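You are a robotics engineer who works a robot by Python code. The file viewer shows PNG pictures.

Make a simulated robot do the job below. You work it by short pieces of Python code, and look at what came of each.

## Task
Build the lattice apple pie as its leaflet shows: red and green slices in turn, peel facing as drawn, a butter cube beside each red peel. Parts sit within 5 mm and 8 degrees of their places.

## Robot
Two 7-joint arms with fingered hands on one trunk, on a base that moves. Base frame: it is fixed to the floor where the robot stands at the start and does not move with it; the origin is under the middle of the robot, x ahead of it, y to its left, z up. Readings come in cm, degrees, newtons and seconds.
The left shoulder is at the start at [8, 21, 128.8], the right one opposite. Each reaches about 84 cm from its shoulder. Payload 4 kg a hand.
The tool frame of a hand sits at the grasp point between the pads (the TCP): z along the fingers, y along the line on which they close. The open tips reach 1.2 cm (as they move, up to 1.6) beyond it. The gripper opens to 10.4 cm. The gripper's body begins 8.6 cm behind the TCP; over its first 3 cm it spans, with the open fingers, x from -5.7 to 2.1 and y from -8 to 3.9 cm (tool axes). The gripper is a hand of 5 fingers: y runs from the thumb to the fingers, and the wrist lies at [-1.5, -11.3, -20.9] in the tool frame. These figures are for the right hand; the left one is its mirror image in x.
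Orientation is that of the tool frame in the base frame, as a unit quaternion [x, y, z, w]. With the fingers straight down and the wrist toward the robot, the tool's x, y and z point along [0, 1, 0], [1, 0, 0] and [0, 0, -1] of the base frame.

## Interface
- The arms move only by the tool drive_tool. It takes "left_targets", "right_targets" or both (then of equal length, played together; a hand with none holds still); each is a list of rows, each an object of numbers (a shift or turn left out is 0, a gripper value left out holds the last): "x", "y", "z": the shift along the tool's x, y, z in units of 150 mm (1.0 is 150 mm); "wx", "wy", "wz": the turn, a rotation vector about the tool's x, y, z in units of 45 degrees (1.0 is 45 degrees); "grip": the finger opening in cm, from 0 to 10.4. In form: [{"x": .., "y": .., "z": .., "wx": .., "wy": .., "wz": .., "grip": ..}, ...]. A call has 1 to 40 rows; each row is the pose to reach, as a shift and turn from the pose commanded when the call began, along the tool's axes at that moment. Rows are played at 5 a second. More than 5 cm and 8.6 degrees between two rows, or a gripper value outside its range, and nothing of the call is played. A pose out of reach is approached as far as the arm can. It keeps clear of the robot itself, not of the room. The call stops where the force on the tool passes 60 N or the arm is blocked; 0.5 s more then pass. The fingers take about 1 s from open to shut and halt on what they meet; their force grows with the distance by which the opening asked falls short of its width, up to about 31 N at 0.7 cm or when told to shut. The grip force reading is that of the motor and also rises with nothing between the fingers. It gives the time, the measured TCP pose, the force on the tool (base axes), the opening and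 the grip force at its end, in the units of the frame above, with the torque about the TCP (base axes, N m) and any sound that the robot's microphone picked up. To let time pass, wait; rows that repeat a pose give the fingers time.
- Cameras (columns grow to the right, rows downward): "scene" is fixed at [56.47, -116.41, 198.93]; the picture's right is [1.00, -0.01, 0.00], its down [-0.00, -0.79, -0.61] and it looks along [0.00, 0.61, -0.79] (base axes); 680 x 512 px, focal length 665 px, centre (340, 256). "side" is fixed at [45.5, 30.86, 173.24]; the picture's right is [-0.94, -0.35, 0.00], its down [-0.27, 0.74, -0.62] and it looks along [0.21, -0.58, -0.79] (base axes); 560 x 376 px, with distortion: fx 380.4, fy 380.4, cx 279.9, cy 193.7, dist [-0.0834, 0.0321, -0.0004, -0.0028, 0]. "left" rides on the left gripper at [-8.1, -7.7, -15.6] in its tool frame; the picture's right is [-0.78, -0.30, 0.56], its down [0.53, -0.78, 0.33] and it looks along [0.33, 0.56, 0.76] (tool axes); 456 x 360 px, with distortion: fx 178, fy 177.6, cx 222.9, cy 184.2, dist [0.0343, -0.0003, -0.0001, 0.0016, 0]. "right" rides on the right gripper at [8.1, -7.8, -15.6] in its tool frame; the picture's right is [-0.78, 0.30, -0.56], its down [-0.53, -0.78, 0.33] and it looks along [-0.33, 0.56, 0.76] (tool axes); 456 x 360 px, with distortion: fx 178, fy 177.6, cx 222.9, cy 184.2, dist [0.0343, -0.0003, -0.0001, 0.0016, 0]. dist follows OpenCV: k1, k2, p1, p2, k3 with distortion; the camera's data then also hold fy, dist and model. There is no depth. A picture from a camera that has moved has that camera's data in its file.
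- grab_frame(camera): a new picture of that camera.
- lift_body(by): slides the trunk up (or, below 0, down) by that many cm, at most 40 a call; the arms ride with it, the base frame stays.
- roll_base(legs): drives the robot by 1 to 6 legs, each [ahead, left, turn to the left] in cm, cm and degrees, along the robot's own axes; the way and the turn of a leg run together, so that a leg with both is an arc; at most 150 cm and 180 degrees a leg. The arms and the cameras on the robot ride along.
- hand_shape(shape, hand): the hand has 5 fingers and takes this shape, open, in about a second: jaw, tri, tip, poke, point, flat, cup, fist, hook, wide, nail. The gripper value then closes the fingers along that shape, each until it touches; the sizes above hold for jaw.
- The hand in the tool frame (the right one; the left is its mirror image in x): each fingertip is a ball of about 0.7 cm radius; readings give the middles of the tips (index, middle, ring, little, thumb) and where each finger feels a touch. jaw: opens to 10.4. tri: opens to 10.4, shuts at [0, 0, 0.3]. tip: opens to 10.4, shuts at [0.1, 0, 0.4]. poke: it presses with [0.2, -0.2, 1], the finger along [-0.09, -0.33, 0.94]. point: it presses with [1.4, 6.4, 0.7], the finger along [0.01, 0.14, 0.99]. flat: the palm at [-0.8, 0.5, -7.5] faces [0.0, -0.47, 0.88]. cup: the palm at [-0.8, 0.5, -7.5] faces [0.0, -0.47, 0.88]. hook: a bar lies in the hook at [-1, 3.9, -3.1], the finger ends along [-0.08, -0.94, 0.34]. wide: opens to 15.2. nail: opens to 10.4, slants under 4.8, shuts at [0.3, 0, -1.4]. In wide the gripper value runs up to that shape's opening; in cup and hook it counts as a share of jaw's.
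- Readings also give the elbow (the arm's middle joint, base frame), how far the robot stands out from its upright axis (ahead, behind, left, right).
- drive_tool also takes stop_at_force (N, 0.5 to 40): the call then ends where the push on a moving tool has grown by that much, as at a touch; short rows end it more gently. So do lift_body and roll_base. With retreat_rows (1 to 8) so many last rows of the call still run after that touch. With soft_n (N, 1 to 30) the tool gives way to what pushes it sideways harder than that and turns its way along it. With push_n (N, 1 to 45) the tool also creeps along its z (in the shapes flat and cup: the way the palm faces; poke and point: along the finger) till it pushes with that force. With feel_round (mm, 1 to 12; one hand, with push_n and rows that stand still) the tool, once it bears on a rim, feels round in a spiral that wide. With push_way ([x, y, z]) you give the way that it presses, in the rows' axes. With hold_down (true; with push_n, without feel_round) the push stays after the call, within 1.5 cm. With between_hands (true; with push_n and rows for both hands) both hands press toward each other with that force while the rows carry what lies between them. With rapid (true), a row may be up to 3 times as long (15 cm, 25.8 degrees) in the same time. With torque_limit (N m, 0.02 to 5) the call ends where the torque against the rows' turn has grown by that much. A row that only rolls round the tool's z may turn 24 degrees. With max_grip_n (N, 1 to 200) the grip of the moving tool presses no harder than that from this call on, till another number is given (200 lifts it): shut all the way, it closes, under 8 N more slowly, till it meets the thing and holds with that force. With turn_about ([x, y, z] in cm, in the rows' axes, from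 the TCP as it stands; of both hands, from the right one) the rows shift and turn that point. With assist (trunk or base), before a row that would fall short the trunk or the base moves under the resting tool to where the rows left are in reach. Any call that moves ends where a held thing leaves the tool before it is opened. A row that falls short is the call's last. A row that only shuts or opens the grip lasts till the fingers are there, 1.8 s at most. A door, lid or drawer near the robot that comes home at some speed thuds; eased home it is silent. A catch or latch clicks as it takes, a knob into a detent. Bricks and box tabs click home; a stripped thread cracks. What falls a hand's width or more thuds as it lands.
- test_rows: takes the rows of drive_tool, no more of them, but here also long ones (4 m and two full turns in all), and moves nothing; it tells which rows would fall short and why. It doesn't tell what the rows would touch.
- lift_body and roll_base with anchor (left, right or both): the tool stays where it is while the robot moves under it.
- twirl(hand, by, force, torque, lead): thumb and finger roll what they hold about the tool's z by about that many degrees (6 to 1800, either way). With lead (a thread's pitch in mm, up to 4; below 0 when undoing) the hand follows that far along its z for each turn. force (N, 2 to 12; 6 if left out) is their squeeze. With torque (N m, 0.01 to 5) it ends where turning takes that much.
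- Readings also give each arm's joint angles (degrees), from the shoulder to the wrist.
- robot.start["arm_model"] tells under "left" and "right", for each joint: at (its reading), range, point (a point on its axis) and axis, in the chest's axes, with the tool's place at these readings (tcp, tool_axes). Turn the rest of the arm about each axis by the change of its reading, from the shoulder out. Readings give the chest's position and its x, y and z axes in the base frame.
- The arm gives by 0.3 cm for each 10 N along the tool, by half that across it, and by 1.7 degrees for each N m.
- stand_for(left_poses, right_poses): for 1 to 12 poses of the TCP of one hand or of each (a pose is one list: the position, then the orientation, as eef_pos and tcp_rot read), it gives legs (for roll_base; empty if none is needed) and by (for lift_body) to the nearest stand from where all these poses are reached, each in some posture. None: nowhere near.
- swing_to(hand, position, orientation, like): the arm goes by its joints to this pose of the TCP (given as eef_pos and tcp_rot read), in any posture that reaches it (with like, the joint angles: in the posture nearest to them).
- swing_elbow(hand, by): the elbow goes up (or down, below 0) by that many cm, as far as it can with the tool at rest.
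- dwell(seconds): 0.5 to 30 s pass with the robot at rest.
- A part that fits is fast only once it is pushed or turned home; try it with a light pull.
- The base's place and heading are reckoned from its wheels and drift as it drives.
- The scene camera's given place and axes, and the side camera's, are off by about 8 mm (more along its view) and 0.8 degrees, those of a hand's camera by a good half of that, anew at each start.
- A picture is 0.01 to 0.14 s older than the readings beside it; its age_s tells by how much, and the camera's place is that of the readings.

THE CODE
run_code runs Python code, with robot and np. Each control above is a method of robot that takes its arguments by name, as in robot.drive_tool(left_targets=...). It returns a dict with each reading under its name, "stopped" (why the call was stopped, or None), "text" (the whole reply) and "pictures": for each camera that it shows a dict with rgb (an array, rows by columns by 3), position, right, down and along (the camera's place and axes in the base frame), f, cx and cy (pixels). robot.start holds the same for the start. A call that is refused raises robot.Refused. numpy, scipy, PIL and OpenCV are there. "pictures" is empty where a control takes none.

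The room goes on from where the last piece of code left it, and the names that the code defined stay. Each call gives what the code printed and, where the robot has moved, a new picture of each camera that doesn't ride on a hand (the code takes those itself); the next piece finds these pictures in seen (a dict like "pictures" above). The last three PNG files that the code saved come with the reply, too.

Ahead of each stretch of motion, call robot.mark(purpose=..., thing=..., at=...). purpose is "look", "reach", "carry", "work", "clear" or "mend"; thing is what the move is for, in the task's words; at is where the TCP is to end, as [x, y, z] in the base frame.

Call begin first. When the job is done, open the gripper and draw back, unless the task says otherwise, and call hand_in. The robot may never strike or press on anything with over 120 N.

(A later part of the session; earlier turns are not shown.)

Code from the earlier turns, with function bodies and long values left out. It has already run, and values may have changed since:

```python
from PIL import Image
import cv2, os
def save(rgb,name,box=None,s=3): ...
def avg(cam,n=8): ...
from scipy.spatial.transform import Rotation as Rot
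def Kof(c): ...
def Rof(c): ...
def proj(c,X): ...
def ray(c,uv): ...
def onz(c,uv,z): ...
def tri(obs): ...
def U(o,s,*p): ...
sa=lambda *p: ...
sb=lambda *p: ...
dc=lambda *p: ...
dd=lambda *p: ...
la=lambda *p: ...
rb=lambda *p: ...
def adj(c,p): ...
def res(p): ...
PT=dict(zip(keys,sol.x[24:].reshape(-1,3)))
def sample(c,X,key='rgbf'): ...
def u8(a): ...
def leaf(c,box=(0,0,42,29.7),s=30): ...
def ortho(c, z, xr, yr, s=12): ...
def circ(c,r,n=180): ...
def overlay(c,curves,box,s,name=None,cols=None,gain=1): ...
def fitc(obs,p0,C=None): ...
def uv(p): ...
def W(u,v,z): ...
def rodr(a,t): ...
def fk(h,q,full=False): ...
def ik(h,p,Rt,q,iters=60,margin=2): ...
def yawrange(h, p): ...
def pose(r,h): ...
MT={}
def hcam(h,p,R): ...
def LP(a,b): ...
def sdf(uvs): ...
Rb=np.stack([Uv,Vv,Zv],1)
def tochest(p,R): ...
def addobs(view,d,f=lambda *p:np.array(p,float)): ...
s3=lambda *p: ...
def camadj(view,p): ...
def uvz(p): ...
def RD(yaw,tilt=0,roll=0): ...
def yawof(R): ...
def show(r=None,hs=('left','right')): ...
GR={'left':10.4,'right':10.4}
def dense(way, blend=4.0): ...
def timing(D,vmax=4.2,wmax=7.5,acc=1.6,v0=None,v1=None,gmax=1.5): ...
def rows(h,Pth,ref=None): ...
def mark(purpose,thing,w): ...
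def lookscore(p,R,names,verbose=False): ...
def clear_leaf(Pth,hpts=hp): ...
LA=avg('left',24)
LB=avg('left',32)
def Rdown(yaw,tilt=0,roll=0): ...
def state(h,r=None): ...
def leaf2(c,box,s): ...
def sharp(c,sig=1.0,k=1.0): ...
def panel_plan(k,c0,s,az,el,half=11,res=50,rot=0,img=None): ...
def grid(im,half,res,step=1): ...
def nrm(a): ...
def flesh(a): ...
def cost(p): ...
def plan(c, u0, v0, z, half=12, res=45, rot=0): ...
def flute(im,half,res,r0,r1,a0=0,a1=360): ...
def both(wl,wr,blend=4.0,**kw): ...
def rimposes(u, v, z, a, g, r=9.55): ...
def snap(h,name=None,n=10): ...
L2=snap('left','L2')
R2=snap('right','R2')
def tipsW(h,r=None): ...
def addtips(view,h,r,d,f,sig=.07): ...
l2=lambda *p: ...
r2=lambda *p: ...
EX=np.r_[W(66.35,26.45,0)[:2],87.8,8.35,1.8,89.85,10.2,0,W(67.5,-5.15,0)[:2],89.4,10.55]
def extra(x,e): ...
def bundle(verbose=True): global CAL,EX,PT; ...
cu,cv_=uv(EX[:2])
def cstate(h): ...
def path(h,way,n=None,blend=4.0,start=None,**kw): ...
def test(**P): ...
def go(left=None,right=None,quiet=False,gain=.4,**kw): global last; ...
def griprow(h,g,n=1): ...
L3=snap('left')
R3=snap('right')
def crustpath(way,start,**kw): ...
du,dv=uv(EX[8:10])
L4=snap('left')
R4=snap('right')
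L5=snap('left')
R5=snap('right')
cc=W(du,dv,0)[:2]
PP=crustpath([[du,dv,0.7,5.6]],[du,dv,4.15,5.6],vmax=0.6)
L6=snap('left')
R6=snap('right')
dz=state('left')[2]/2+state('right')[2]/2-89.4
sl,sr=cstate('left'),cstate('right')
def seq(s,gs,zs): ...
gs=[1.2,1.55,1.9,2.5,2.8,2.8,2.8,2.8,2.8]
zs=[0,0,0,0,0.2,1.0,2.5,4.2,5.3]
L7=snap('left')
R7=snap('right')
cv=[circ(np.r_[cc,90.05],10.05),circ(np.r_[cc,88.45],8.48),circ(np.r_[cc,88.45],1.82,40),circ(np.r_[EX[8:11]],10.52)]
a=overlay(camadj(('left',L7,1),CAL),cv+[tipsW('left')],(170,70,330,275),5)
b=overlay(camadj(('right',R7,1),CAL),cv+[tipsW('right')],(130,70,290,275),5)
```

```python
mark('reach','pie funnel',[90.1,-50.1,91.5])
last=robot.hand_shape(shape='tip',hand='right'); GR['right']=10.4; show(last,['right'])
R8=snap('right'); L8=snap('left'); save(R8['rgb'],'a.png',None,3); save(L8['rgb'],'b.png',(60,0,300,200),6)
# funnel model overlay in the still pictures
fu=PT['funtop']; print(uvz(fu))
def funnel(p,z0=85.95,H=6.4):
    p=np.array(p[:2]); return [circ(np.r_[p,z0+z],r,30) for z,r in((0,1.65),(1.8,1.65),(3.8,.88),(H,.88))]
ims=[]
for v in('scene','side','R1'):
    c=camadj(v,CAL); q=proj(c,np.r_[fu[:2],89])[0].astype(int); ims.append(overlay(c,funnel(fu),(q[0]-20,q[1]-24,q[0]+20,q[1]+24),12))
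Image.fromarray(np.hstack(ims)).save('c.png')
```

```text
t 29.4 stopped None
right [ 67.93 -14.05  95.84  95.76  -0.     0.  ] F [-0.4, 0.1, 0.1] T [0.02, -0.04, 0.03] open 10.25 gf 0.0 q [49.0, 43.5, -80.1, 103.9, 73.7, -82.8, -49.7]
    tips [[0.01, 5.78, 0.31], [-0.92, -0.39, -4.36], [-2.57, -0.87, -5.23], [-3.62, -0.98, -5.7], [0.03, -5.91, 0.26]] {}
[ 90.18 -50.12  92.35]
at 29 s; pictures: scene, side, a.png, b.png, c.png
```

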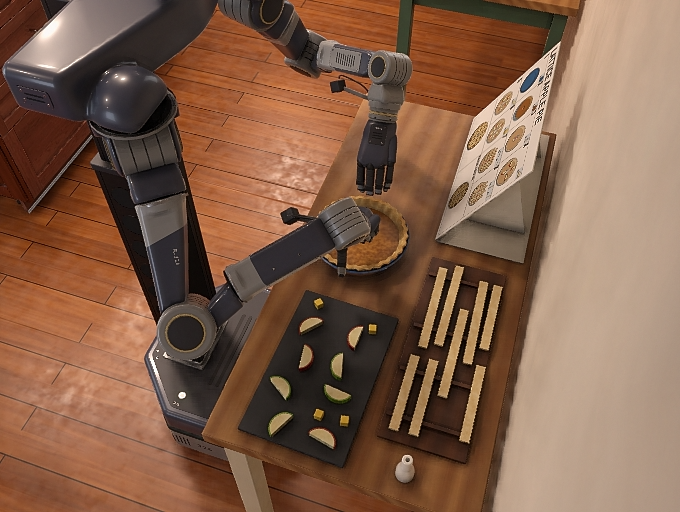

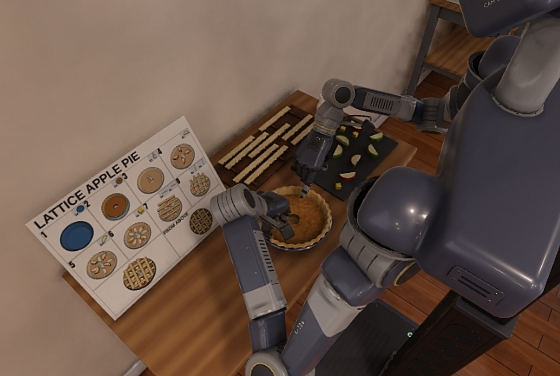

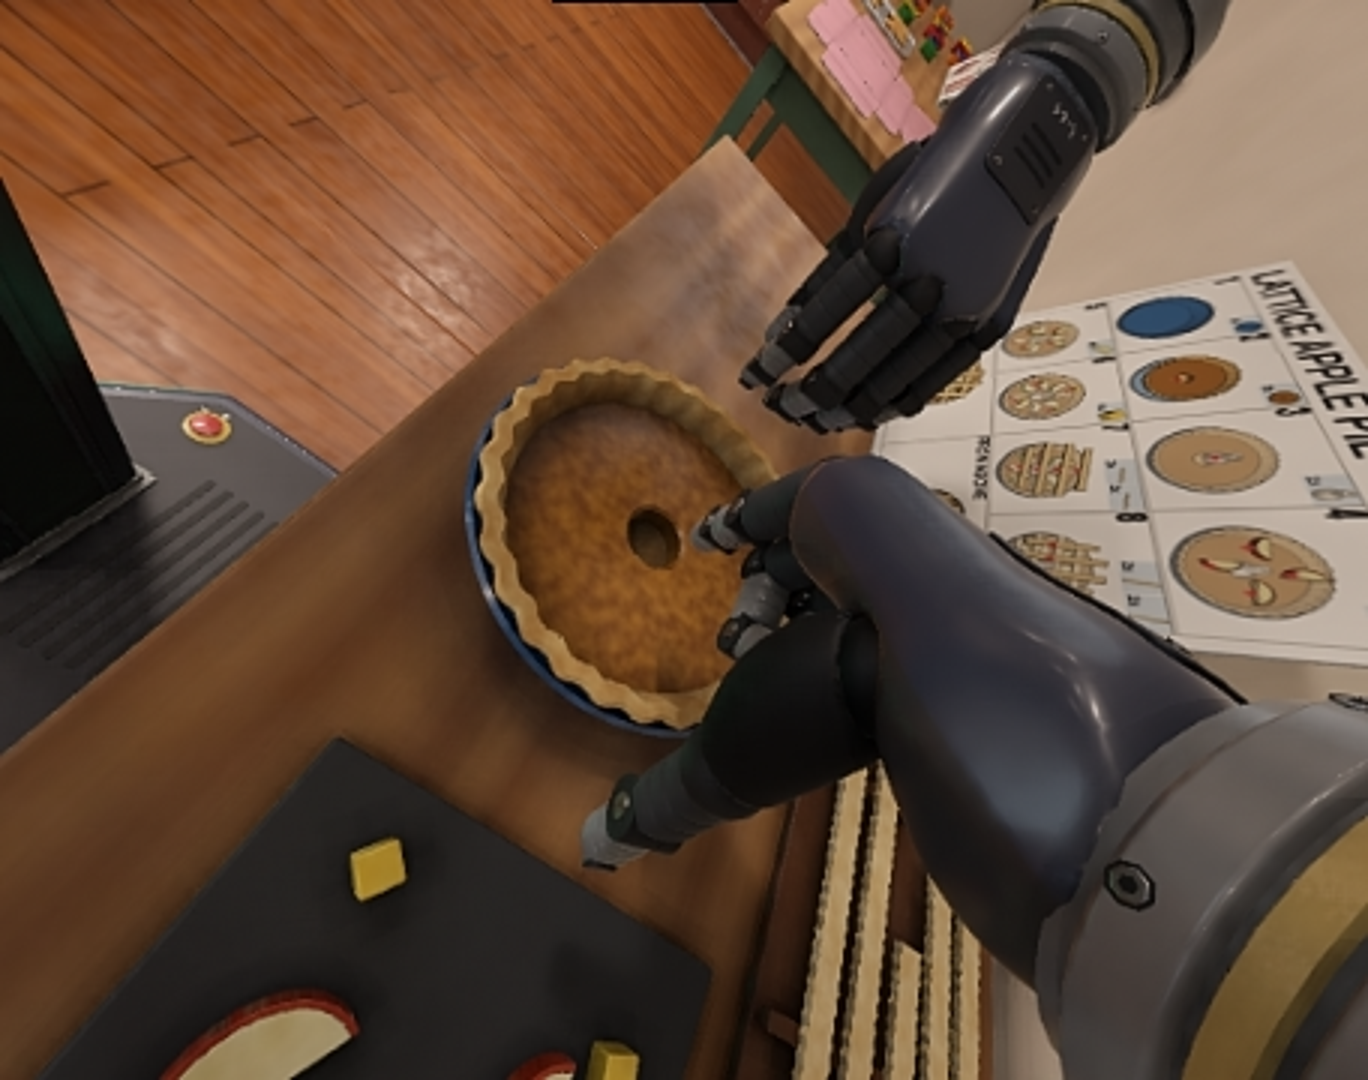

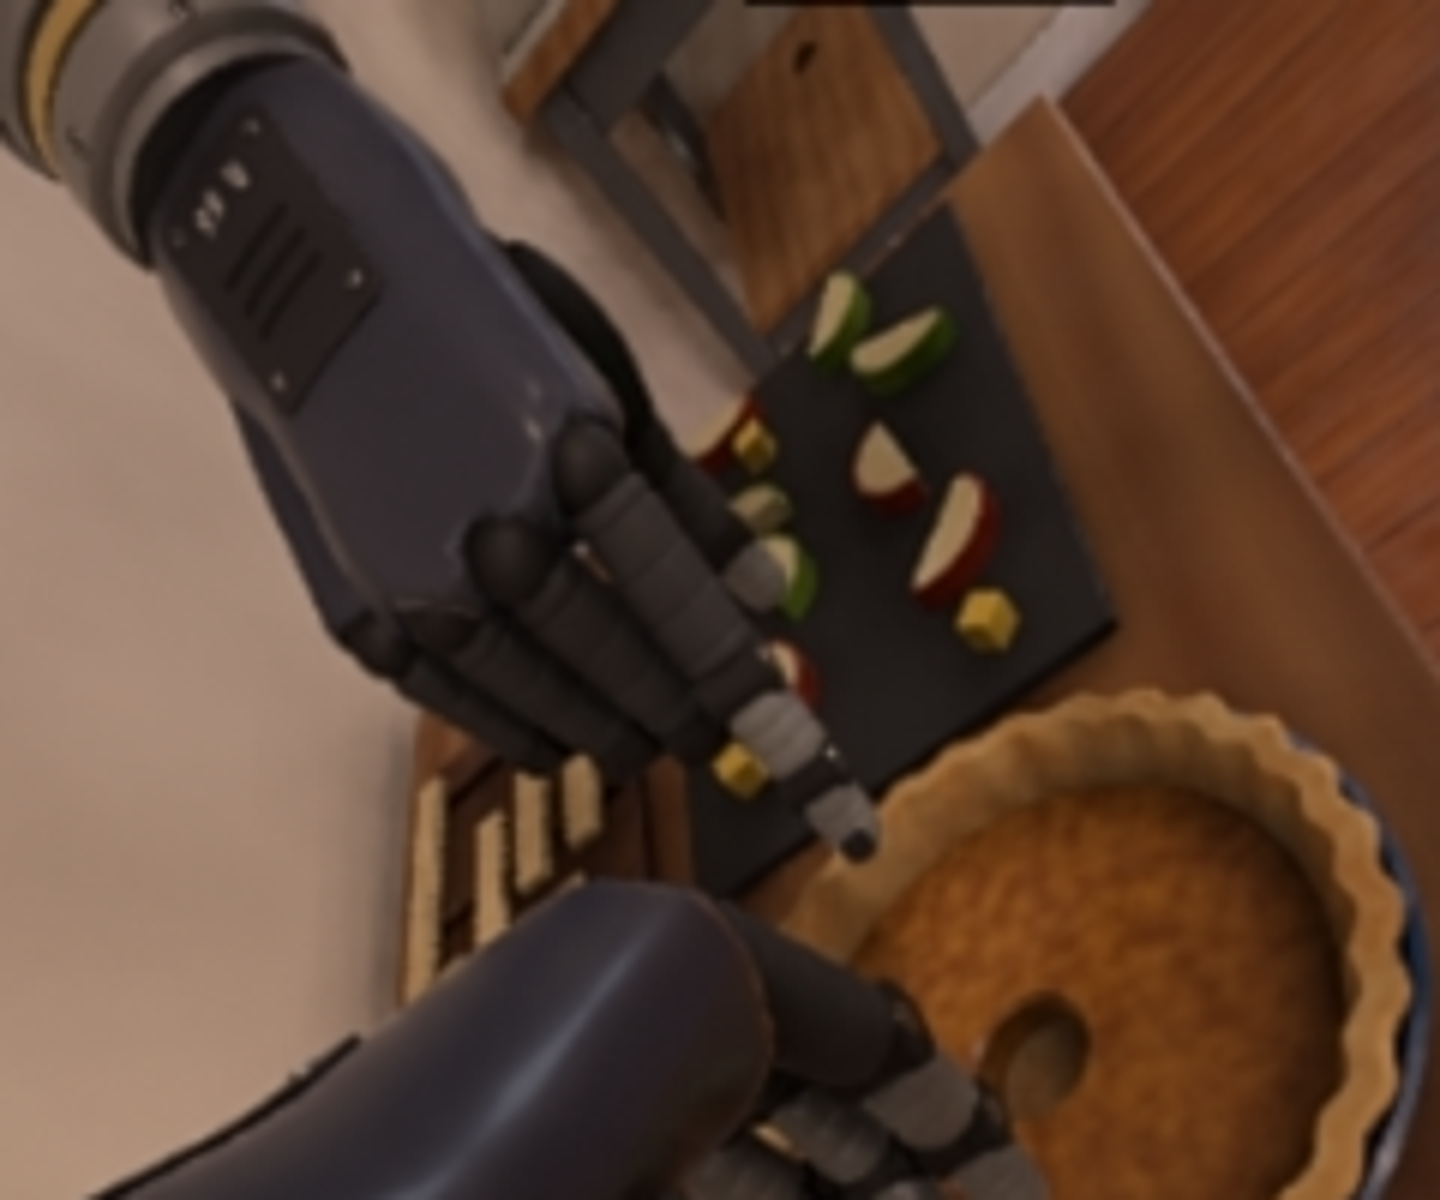

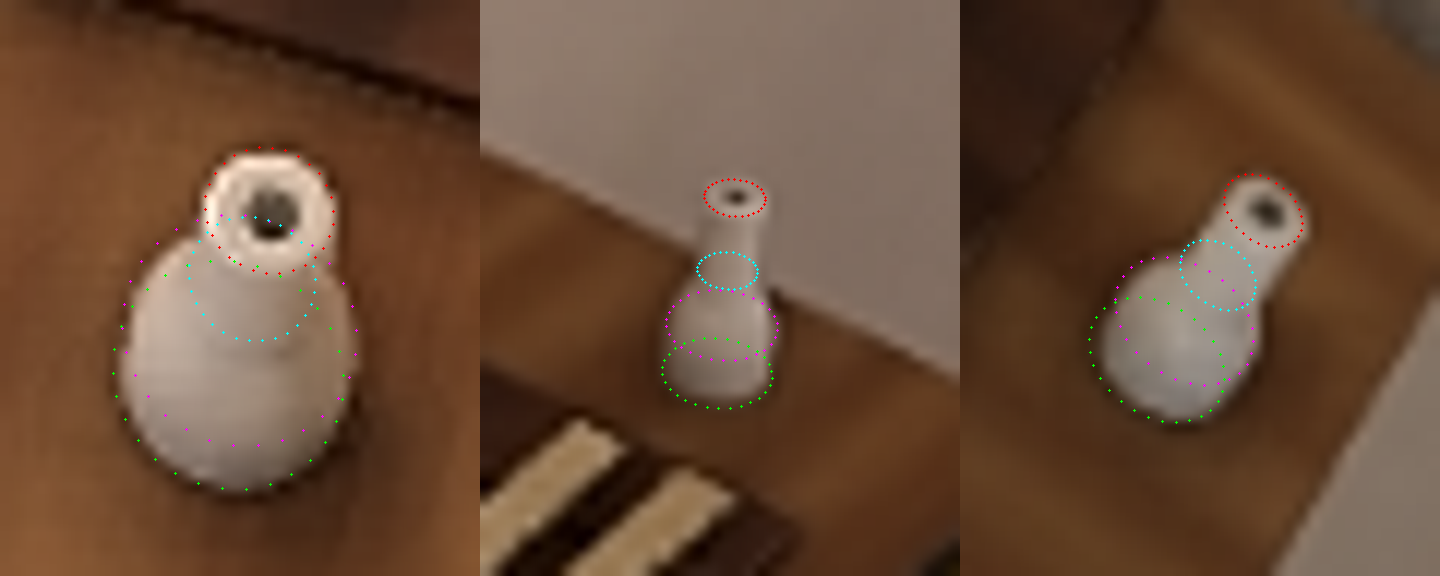

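```python
fuv=uvz(fu)
PP=both([[64,14,101,-78,0,0,2.8],[60,36,103,-55,0,0,2.8]],[[86,-44,99,10,0,0,4],[fuv[0],fuv[1],95.2,-5,0,0,3.4]],blend=8)
print(len(PP['left'])); tr=test(**PP)
if tr.get('every row is in reach') is not None or 'every row' in tr['text']:
    go(**PP)
    R9=snap('right','R9'); c=camadj('R9',CAL)
    overlay(c,funnel(fu)+[tipsW('right')],(0,0,456,360),3,'a.png')
    overlay(c,funnel(fu)+[tipsW('right')],(170,160,290,280),9,'b.png')
    S9=avg('scene',4); save(S9['rgb'],'c.png',(310,370,460,512),8)
```

```text
16
every row is in reach
t 33.1 stopped None
left [ 59.97  36.17 103.04 -54.95   0.06   0.36] F [1.0, 1.8, 0.3] T [0.0, 0.0, 0.03] open 2.84 gf 0.1 q [107.0, 53.2, -63.0, 96.4, 90.5, -105.9, -69.5]
    tips [[-0.59, 2.11, 0.49], [1.17, 2.12, 0.39], [2.8, 2.21, 0.02], [4.18, 2.42, -1.26], [-0.03, -2.16, 0.28]] {}
right [ 90.09 -49.97  95.34  -5.01   0.28  -0.22] F [-0.1, -0.3, -0.4] T [-0.03, 0.01, 0.0] open 3.38 gf 0.2 q [59.2, 52.1, -58.9, 70.5, 42.5, -63.4, 1.2]
    tips [[0.05, 2.34, 0.41], [-0.84, -0.44, -4.68], [-2.46, -0.77, -5.58], [-3.65, -0.79, -6.15], [-0.01, -2.4, 0.28]] {}
at 33 s; pictures: scene, side, a.png, b.png, c.png
```

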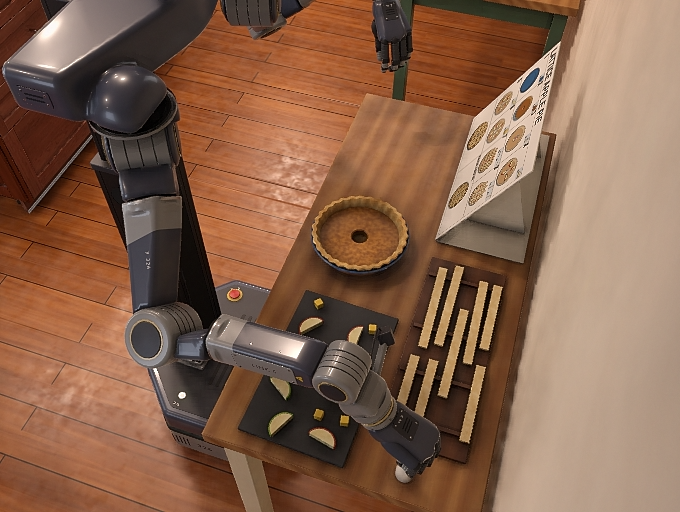

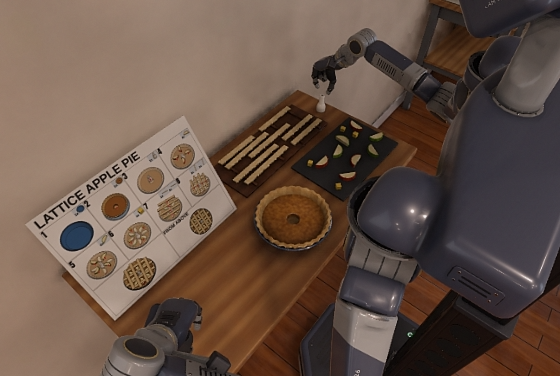

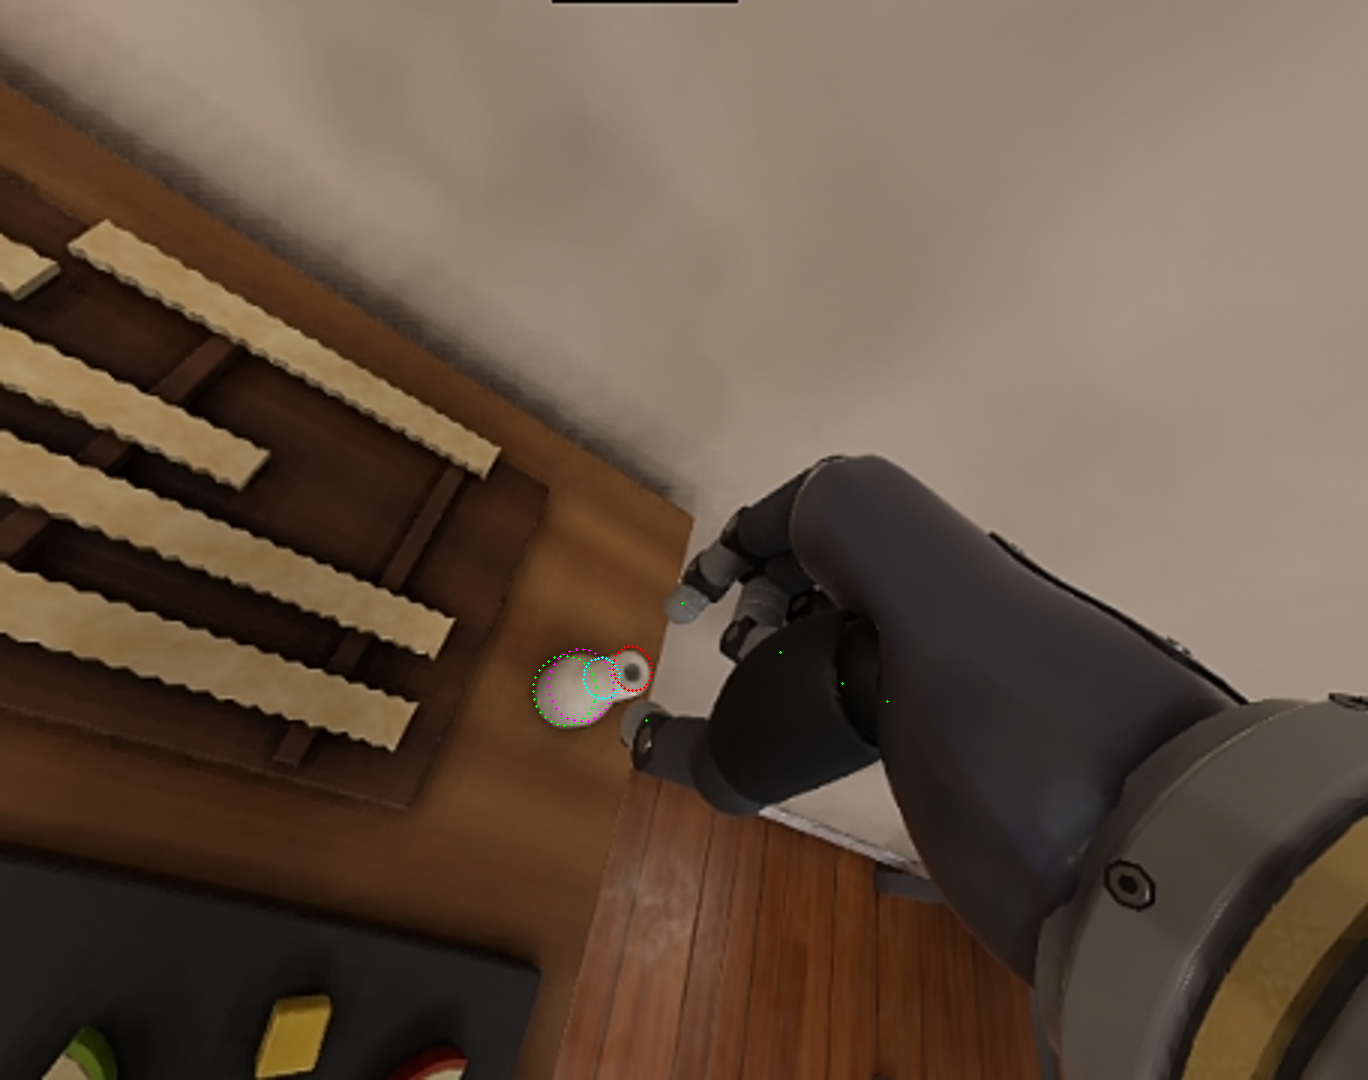

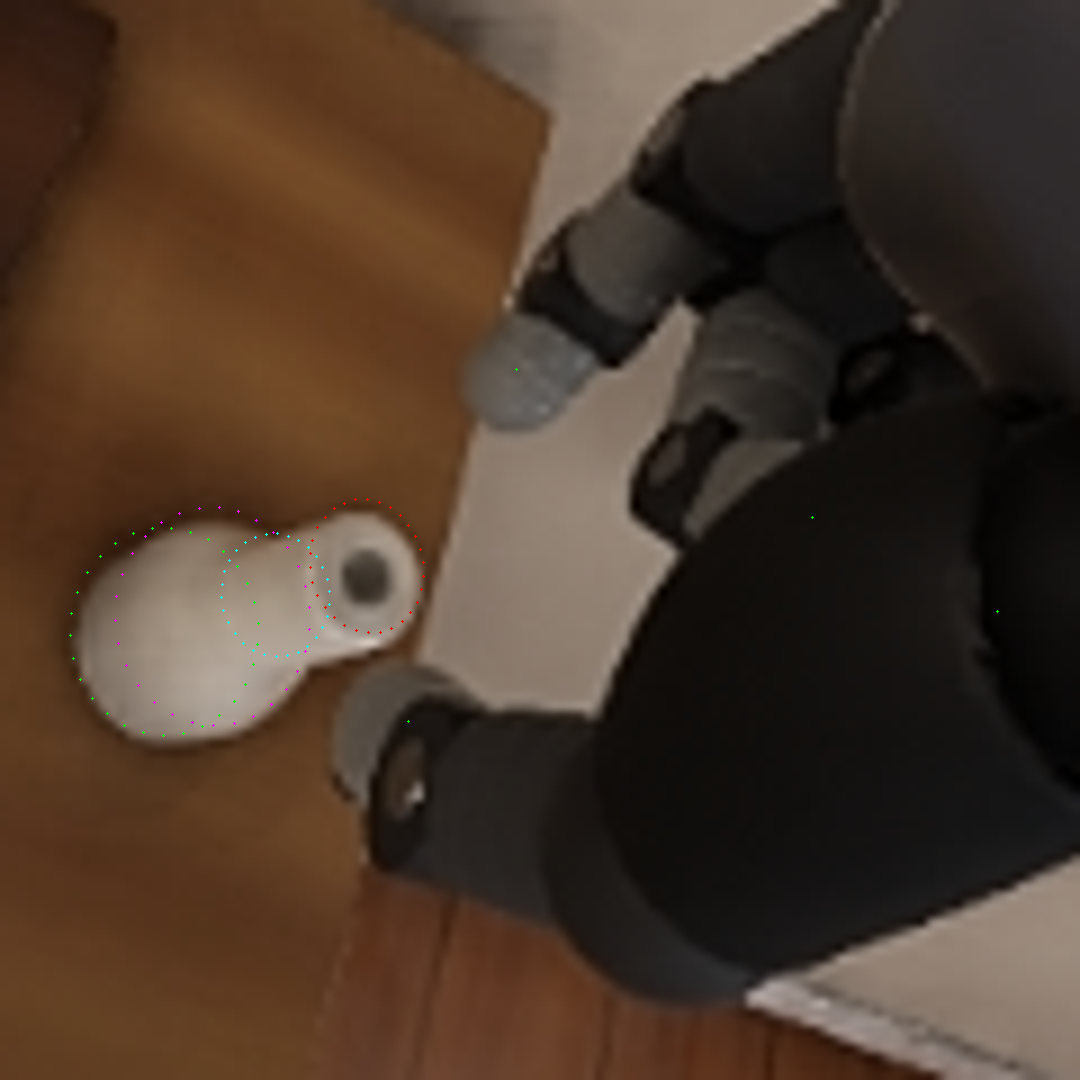

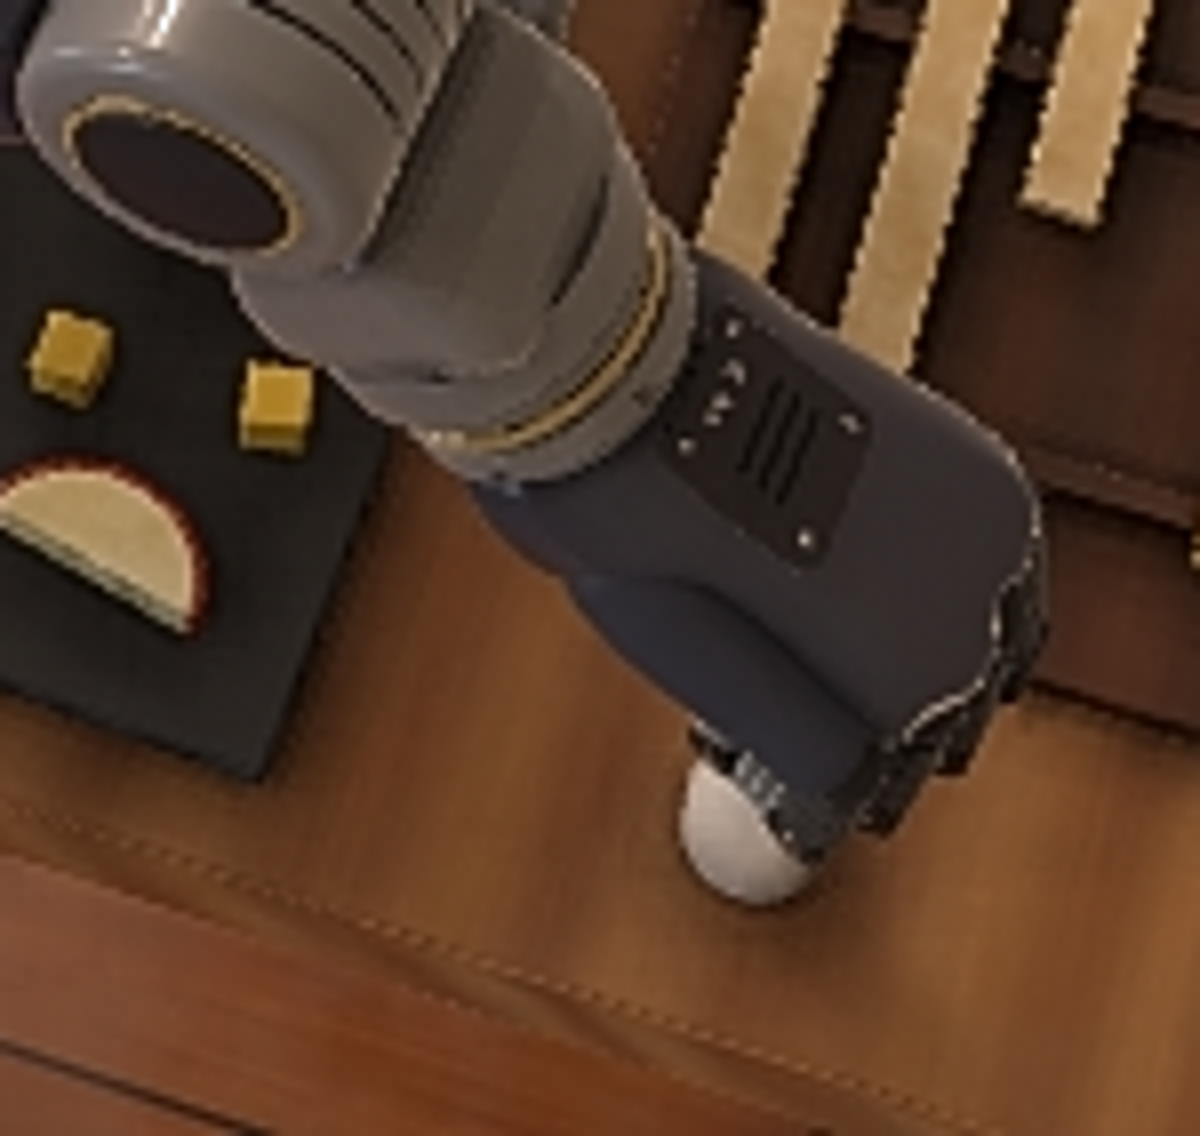

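```python
for h,cs in(('right',[R2,R3,R4,R5,R6,R7,R8,R9]),('left',[LA,LB,L2,L3,L4,L5,L6,L7,L8])):
    M=[]
    for c in cs:
        p,R=pose(c['r'],h); M.append(np.r_[R.T@(c['position']-p),np.degrees(Rot.from_matrix(MT[h][1].T@R.T@Rof(c)).as_rotvec())])
    M=np.array(M); print(h); print(M); print(M.mean(0),M.std(0))
print(onz(camadj('R9',CAL),U((170,160),9,365,577),92.35)[0]@Rb)
Sp=avg('side',8); Sc=avg('scene',8)
ims=[grid(u8(plan(camadj(v,CAL),du,dv,88.45,12,30)*g_),12,30,2) for v,g_ in((('side',Sp,0),1.4),(('scene',Sc,0),1),(('left',L8,1),1.3),(('right',R8,1),1.3))]
for im in ims:
    cv2.circle(im,(360,360),int(8.48*30),(0,255,0),1); cv2.circle(im,(360,360),int(1.82*30),(0,255,0),1)
Image.fromarray(np.vstack([np.hstack(ims[:2]),np.hstack(ims[2:])])).save('a.png')
```

```text
right
[[  8.03  -7.79 -15.62   0.08   0.01   0.01]
 [  8.12  -7.82 -15.65   0.19  -0.02  -0.01]
 [  8.01  -7.69 -15.68   0.14  -0.04   0.22]
 [  8.15  -7.7  -15.58   0.16  -0.09  -0.04]
 [  8.09  -7.75 -15.61   0.2   -0.16   0.06]
 [  8.17  -7.78 -15.56   0.27  -0.04  -0.06]
 [  8.12  -7.68 -15.71   0.19  -0.08   0.1 ]
 [  8.1   -7.82 -15.61   0.08  -0.01   0.05]]
[  8.1   -7.76 -15.63   0.16  -0.05   0.04] [0.05 0.05 0.05 0.06 0.05 0.08]
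left
[[ -7.93  -7.84 -15.73  -0.06   0.01  -0.05]
 [ -7.97  -7.74 -15.59  -0.01   0.18  -0.14]
 [ -8.23  -7.81 -15.46   0.01  -0.03  -0.02]
 [ -8.35  -7.81 -15.44   0.03   0.11  -0.13]
 [ -8.18  -7.68 -15.76   0.03   0.07  -0.18]
 [ -8.36  -7.81 -15.81  -0.12   0.19  -0.2 ]
 [ -8.06  -7.92 -15.67  -0.06   0.11  -0.08]
 [ -8.    -7.93 -15.6    0.02   0.13  -0.16]
 [ -8.    -7.93 -15.6    0.03   0.12  -0.12]]
[ -8.12  -7.83 -15.63  -0.02   0.1   -0.12] [0.16 0.08 0.12 0.05 0.07 0.06]
[ 90.01 -50.12  92.35]
at 33 s; pictures: a.png
```

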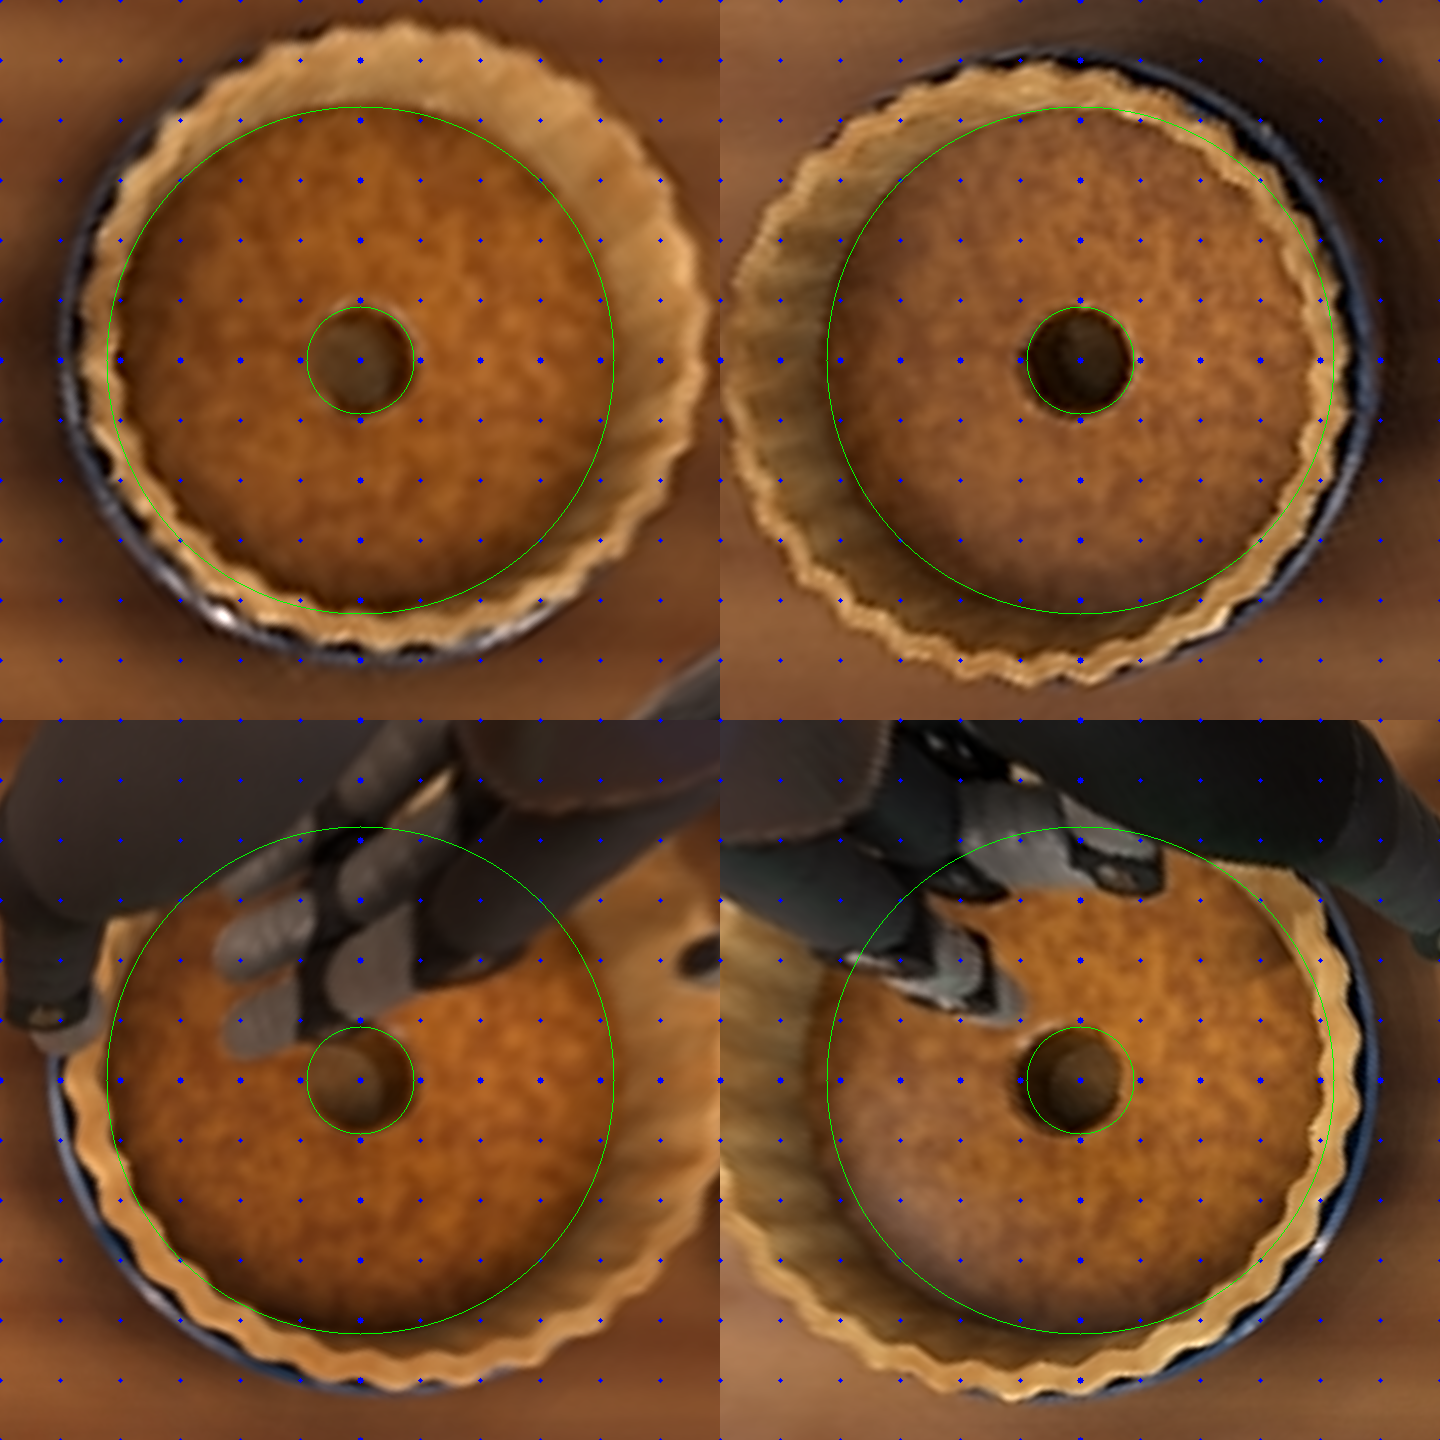

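```python
PC=np.array([67.53,-4.68]); ZF=88.47
Pth=path('right',[[90.08,-50.12,91.6,-5,0,0,3.0]],vmax=1.6)
Pth=np.vstack([Pth,Pth[-1:]]); Pth=np.vstack([Pth,np.r_[Pth[-1,:6],0]])
go(right=Pth,max_grip_n=9)
R10=snap('right'); c=camadj(('right',R10,1),CAL)
overlay(c,funnel(W(90.08,-50.12,0))+[tipsW('right')],(170,160,290,280),9,'b.png');
```

```text
t 35.5 stopped None
right [ 90.06 -50.12  91.74  -5.01   0.28  -0.22] F [-0.4, 0.6, 0.3] T [-0.02, 0.0, -0.02] open 1.13 gf 8.8 q [59.1, 49.5, -60.7, 66.9, 41.7, -58.1, -0.4]
    tips [[0.19, 1.27, 0.44], [-0.95, -0.27, -5.23], [-2.51, -0.74, -6.08], [-3.69, -0.72, -6.72], [-0.02, -1.47, 0.3]] {'right_touch': [[0.1, 0.86, 0.48], None, None, None, [0.03, -0.96, 0.33]]}
at 36 s; pictures: scene, side, b.png
```

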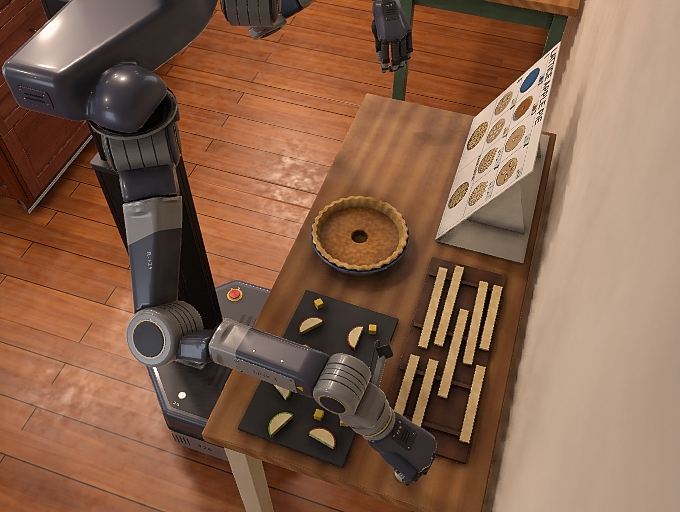

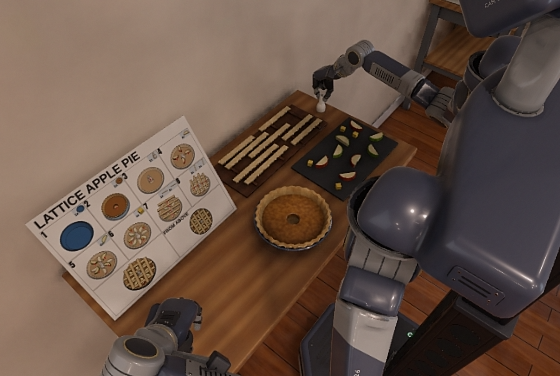

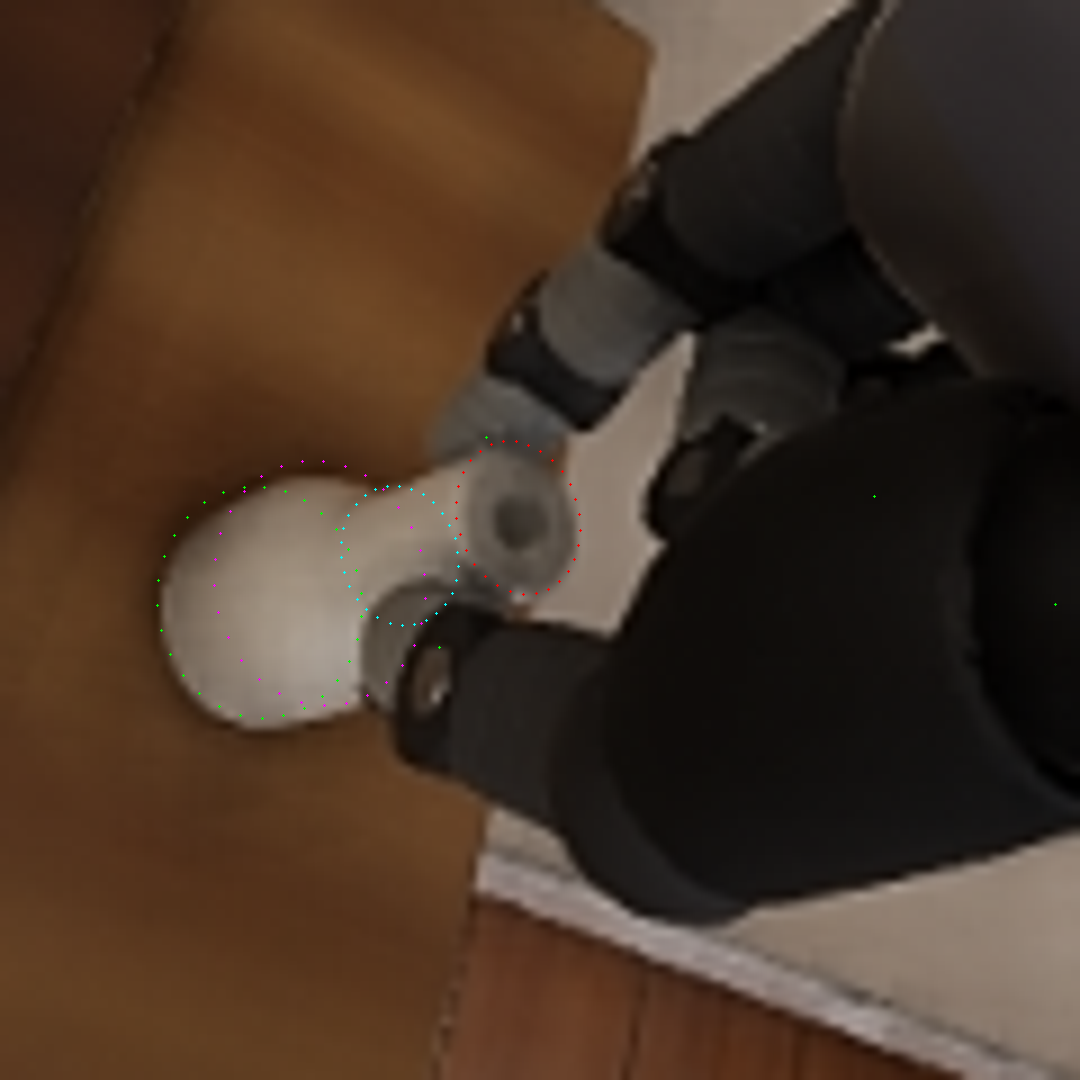

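```python
def tcp_for(target_uv,off,yaw):
    # off: the part's place in tool x,y ; returns TCP u,v
    a=np.radians(yaw); y=np.array([np.cos(a),np.sin(a)]); x=np.array([-np.sin(a),np.cos(a)])
    return np.array(target_uv)-off[0]*x-off[1]*y
t=tcp_for(PC,(0.05,-0.1),10)
mark('carry','pie funnel',[t[0],t[1],92.8])
Pth=path('right',[[90.08,-50.12,98.3,-5,0,0,0],[t[0],t[1],98.5,10,0,0,0],[t[0],t[1],95.2,10,0,0,0]],blend=[4,2.5])
print(len(Pth)); go(right=Pth)
R11=snap('right'); c=camadj(('right',R11,1),CAL); s=state('right')
ph=W(*PC,ZF)
overlay(c,funnel(ph,s[2]-5.77)+[tipsW('right'),circ(ph,1.82,50),circ(ph,8.48)],(120,130,290,300),7,'b.png',cols=[(255,0,255)]*4+[(0,255,255),(0,255,0),(0,255,0)]);
Sp=avg('side',4); Sc=avg('scene',4); ims=[]
for v in(('scene',Sc,0),('side',Sp,0)):
    c=camadj(v,CAL); q=proj(c,ph+[0,0,3])[0].astype(int); ims.append(overlay(c,funnel(ph,s[2]-5.77)+[circ(ph,1.82,50)],(q[0]-25,q[1]-30,q[0]+25,q[1]+30),12,cols=[(255,0,255)]*4+[(0,255,0)]))
Image.fromarray(np.hstack(ims)).save('c.png')
```

```text
17
t 40.2 stopped None
right [67.78 -4.69 94.95  9.9  -0.07  0.09] F [-0.4, 0.0, -0.3] T [0.01, -0.02, 0.02] open 1.18 gf 8.8 q [15.8, 29.8, -81.7, 112.2, -1.9, -96.3, 59.6]
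    tips [[0.19, 1.27, 0.44], [-0.83, -0.18, -5.89], [-2.56, -0.39, -6.64], [-3.66, -0.61, -7.1], [-0.03, -1.49, 0.34]] {'right_touch': [[0.02, 0.69, 0.41], None, None, None, [0.11, -0.93, 0.27]]}
at 40 s; pictures: scene, side, b.png, c.png
```

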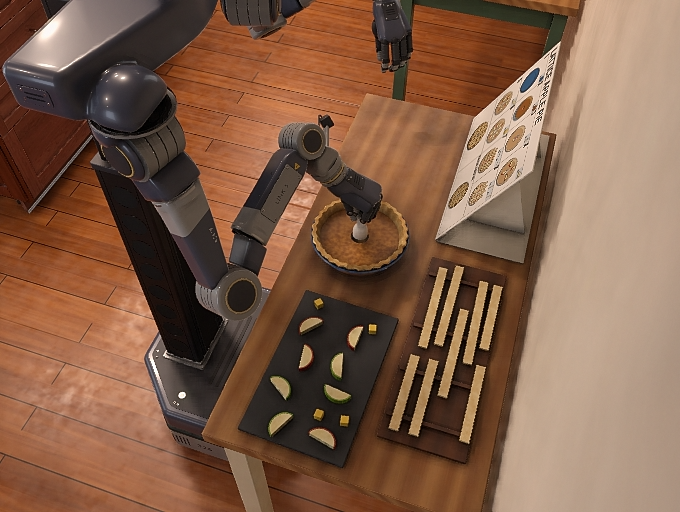

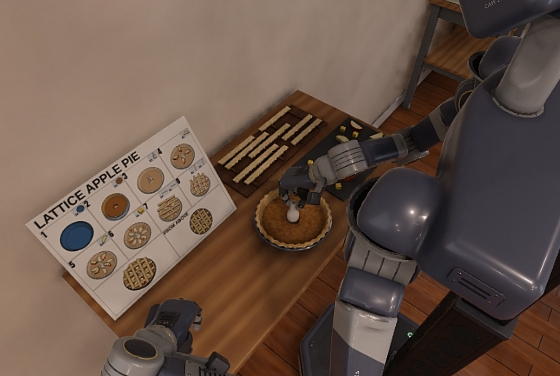

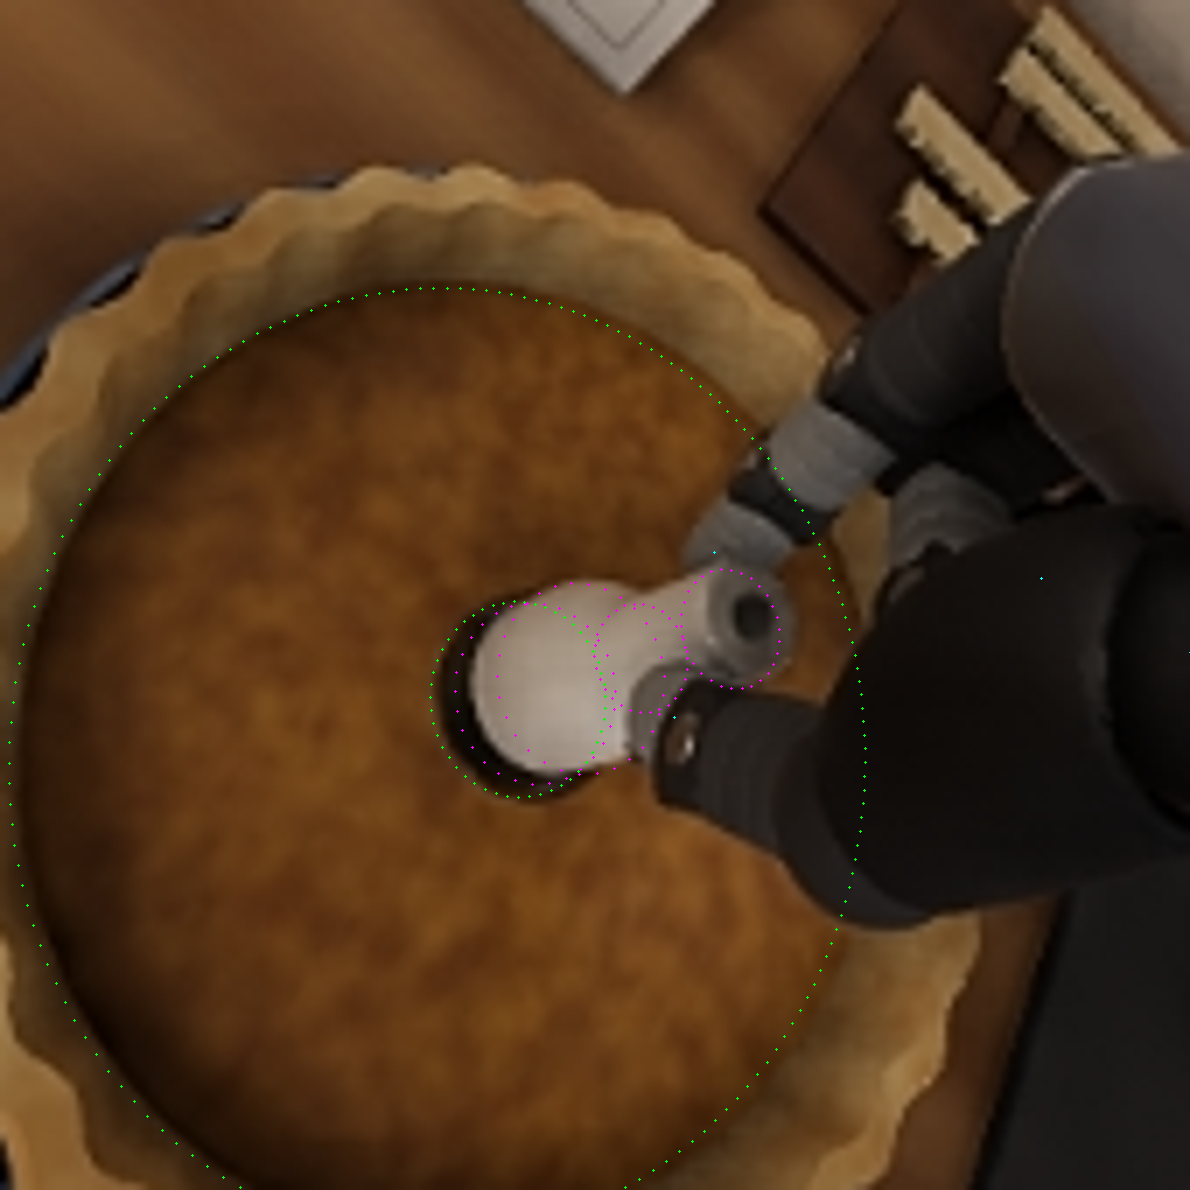

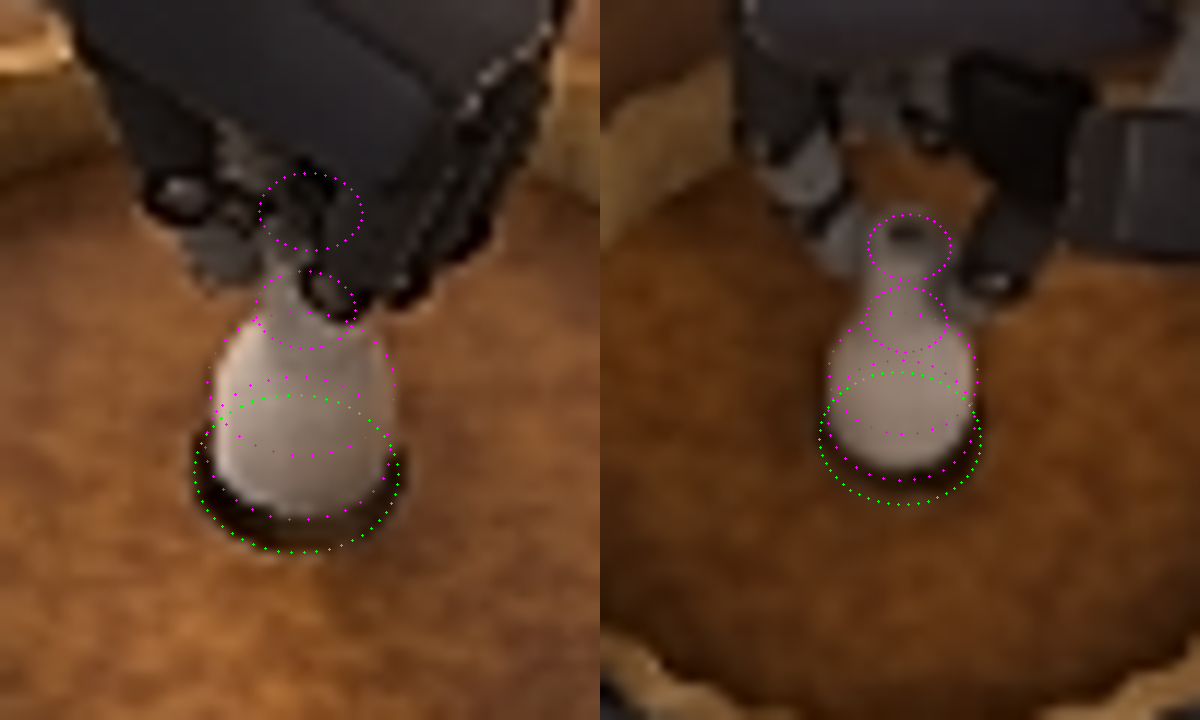

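```python
s=cstate('right'); print(s)
Pth=path('right',[[s[0],s[1]+.1,94.4,10,0,0,0],[s[0],s[1]+.1,92.0,10,0,0,0]],vmax=.45)
go(right=Pth,stop_at_force=2.5)
R12=snap('right'); c=camadj(('right',R12,1),CAL); s=state('right')
overlay(c,funnel(ph,s[2]-5.77)+[tipsW('right'),circ(ph,1.82,50),circ(ph,8.48)],(120,130,290,300),7,'b.png',cols=[(255,0,255)]*4+[(0,255,255),(0,255,0),(0,255,0)]);
```

```text
[67.69 -4.7  95.1   9.96 -0.03  0.03]
t 42.0 stopped stopped in row 7 (right hand): the force on the tool changed by as much as was asked; the commanded pose now lies on the row's line, as far along as the tool got
right [67.79 -4.74 92.83 10.06  0.14 -0.34] F [-0.3, 0.0, -0.2] T [-0.01, 0.01, 0.0] open 1.21 gf 9.2 q [18.3, 28.0, -85.5, 109.6, -4.2, -92.8, 60.4]
    tips [[0.21, 1.32, 0.32], [-0.83, -0.18, -5.89], [-2.56, -0.39, -6.64], [-3.66, -0.61, -7.1], [0.07, -1.54, 0.28]] {'right_touch': [[0.14, 0.84, 0.4], None, None, None, [0.19, -0.88, 0.32]]}
at 42 s; pictures: scene, side, b.png
```

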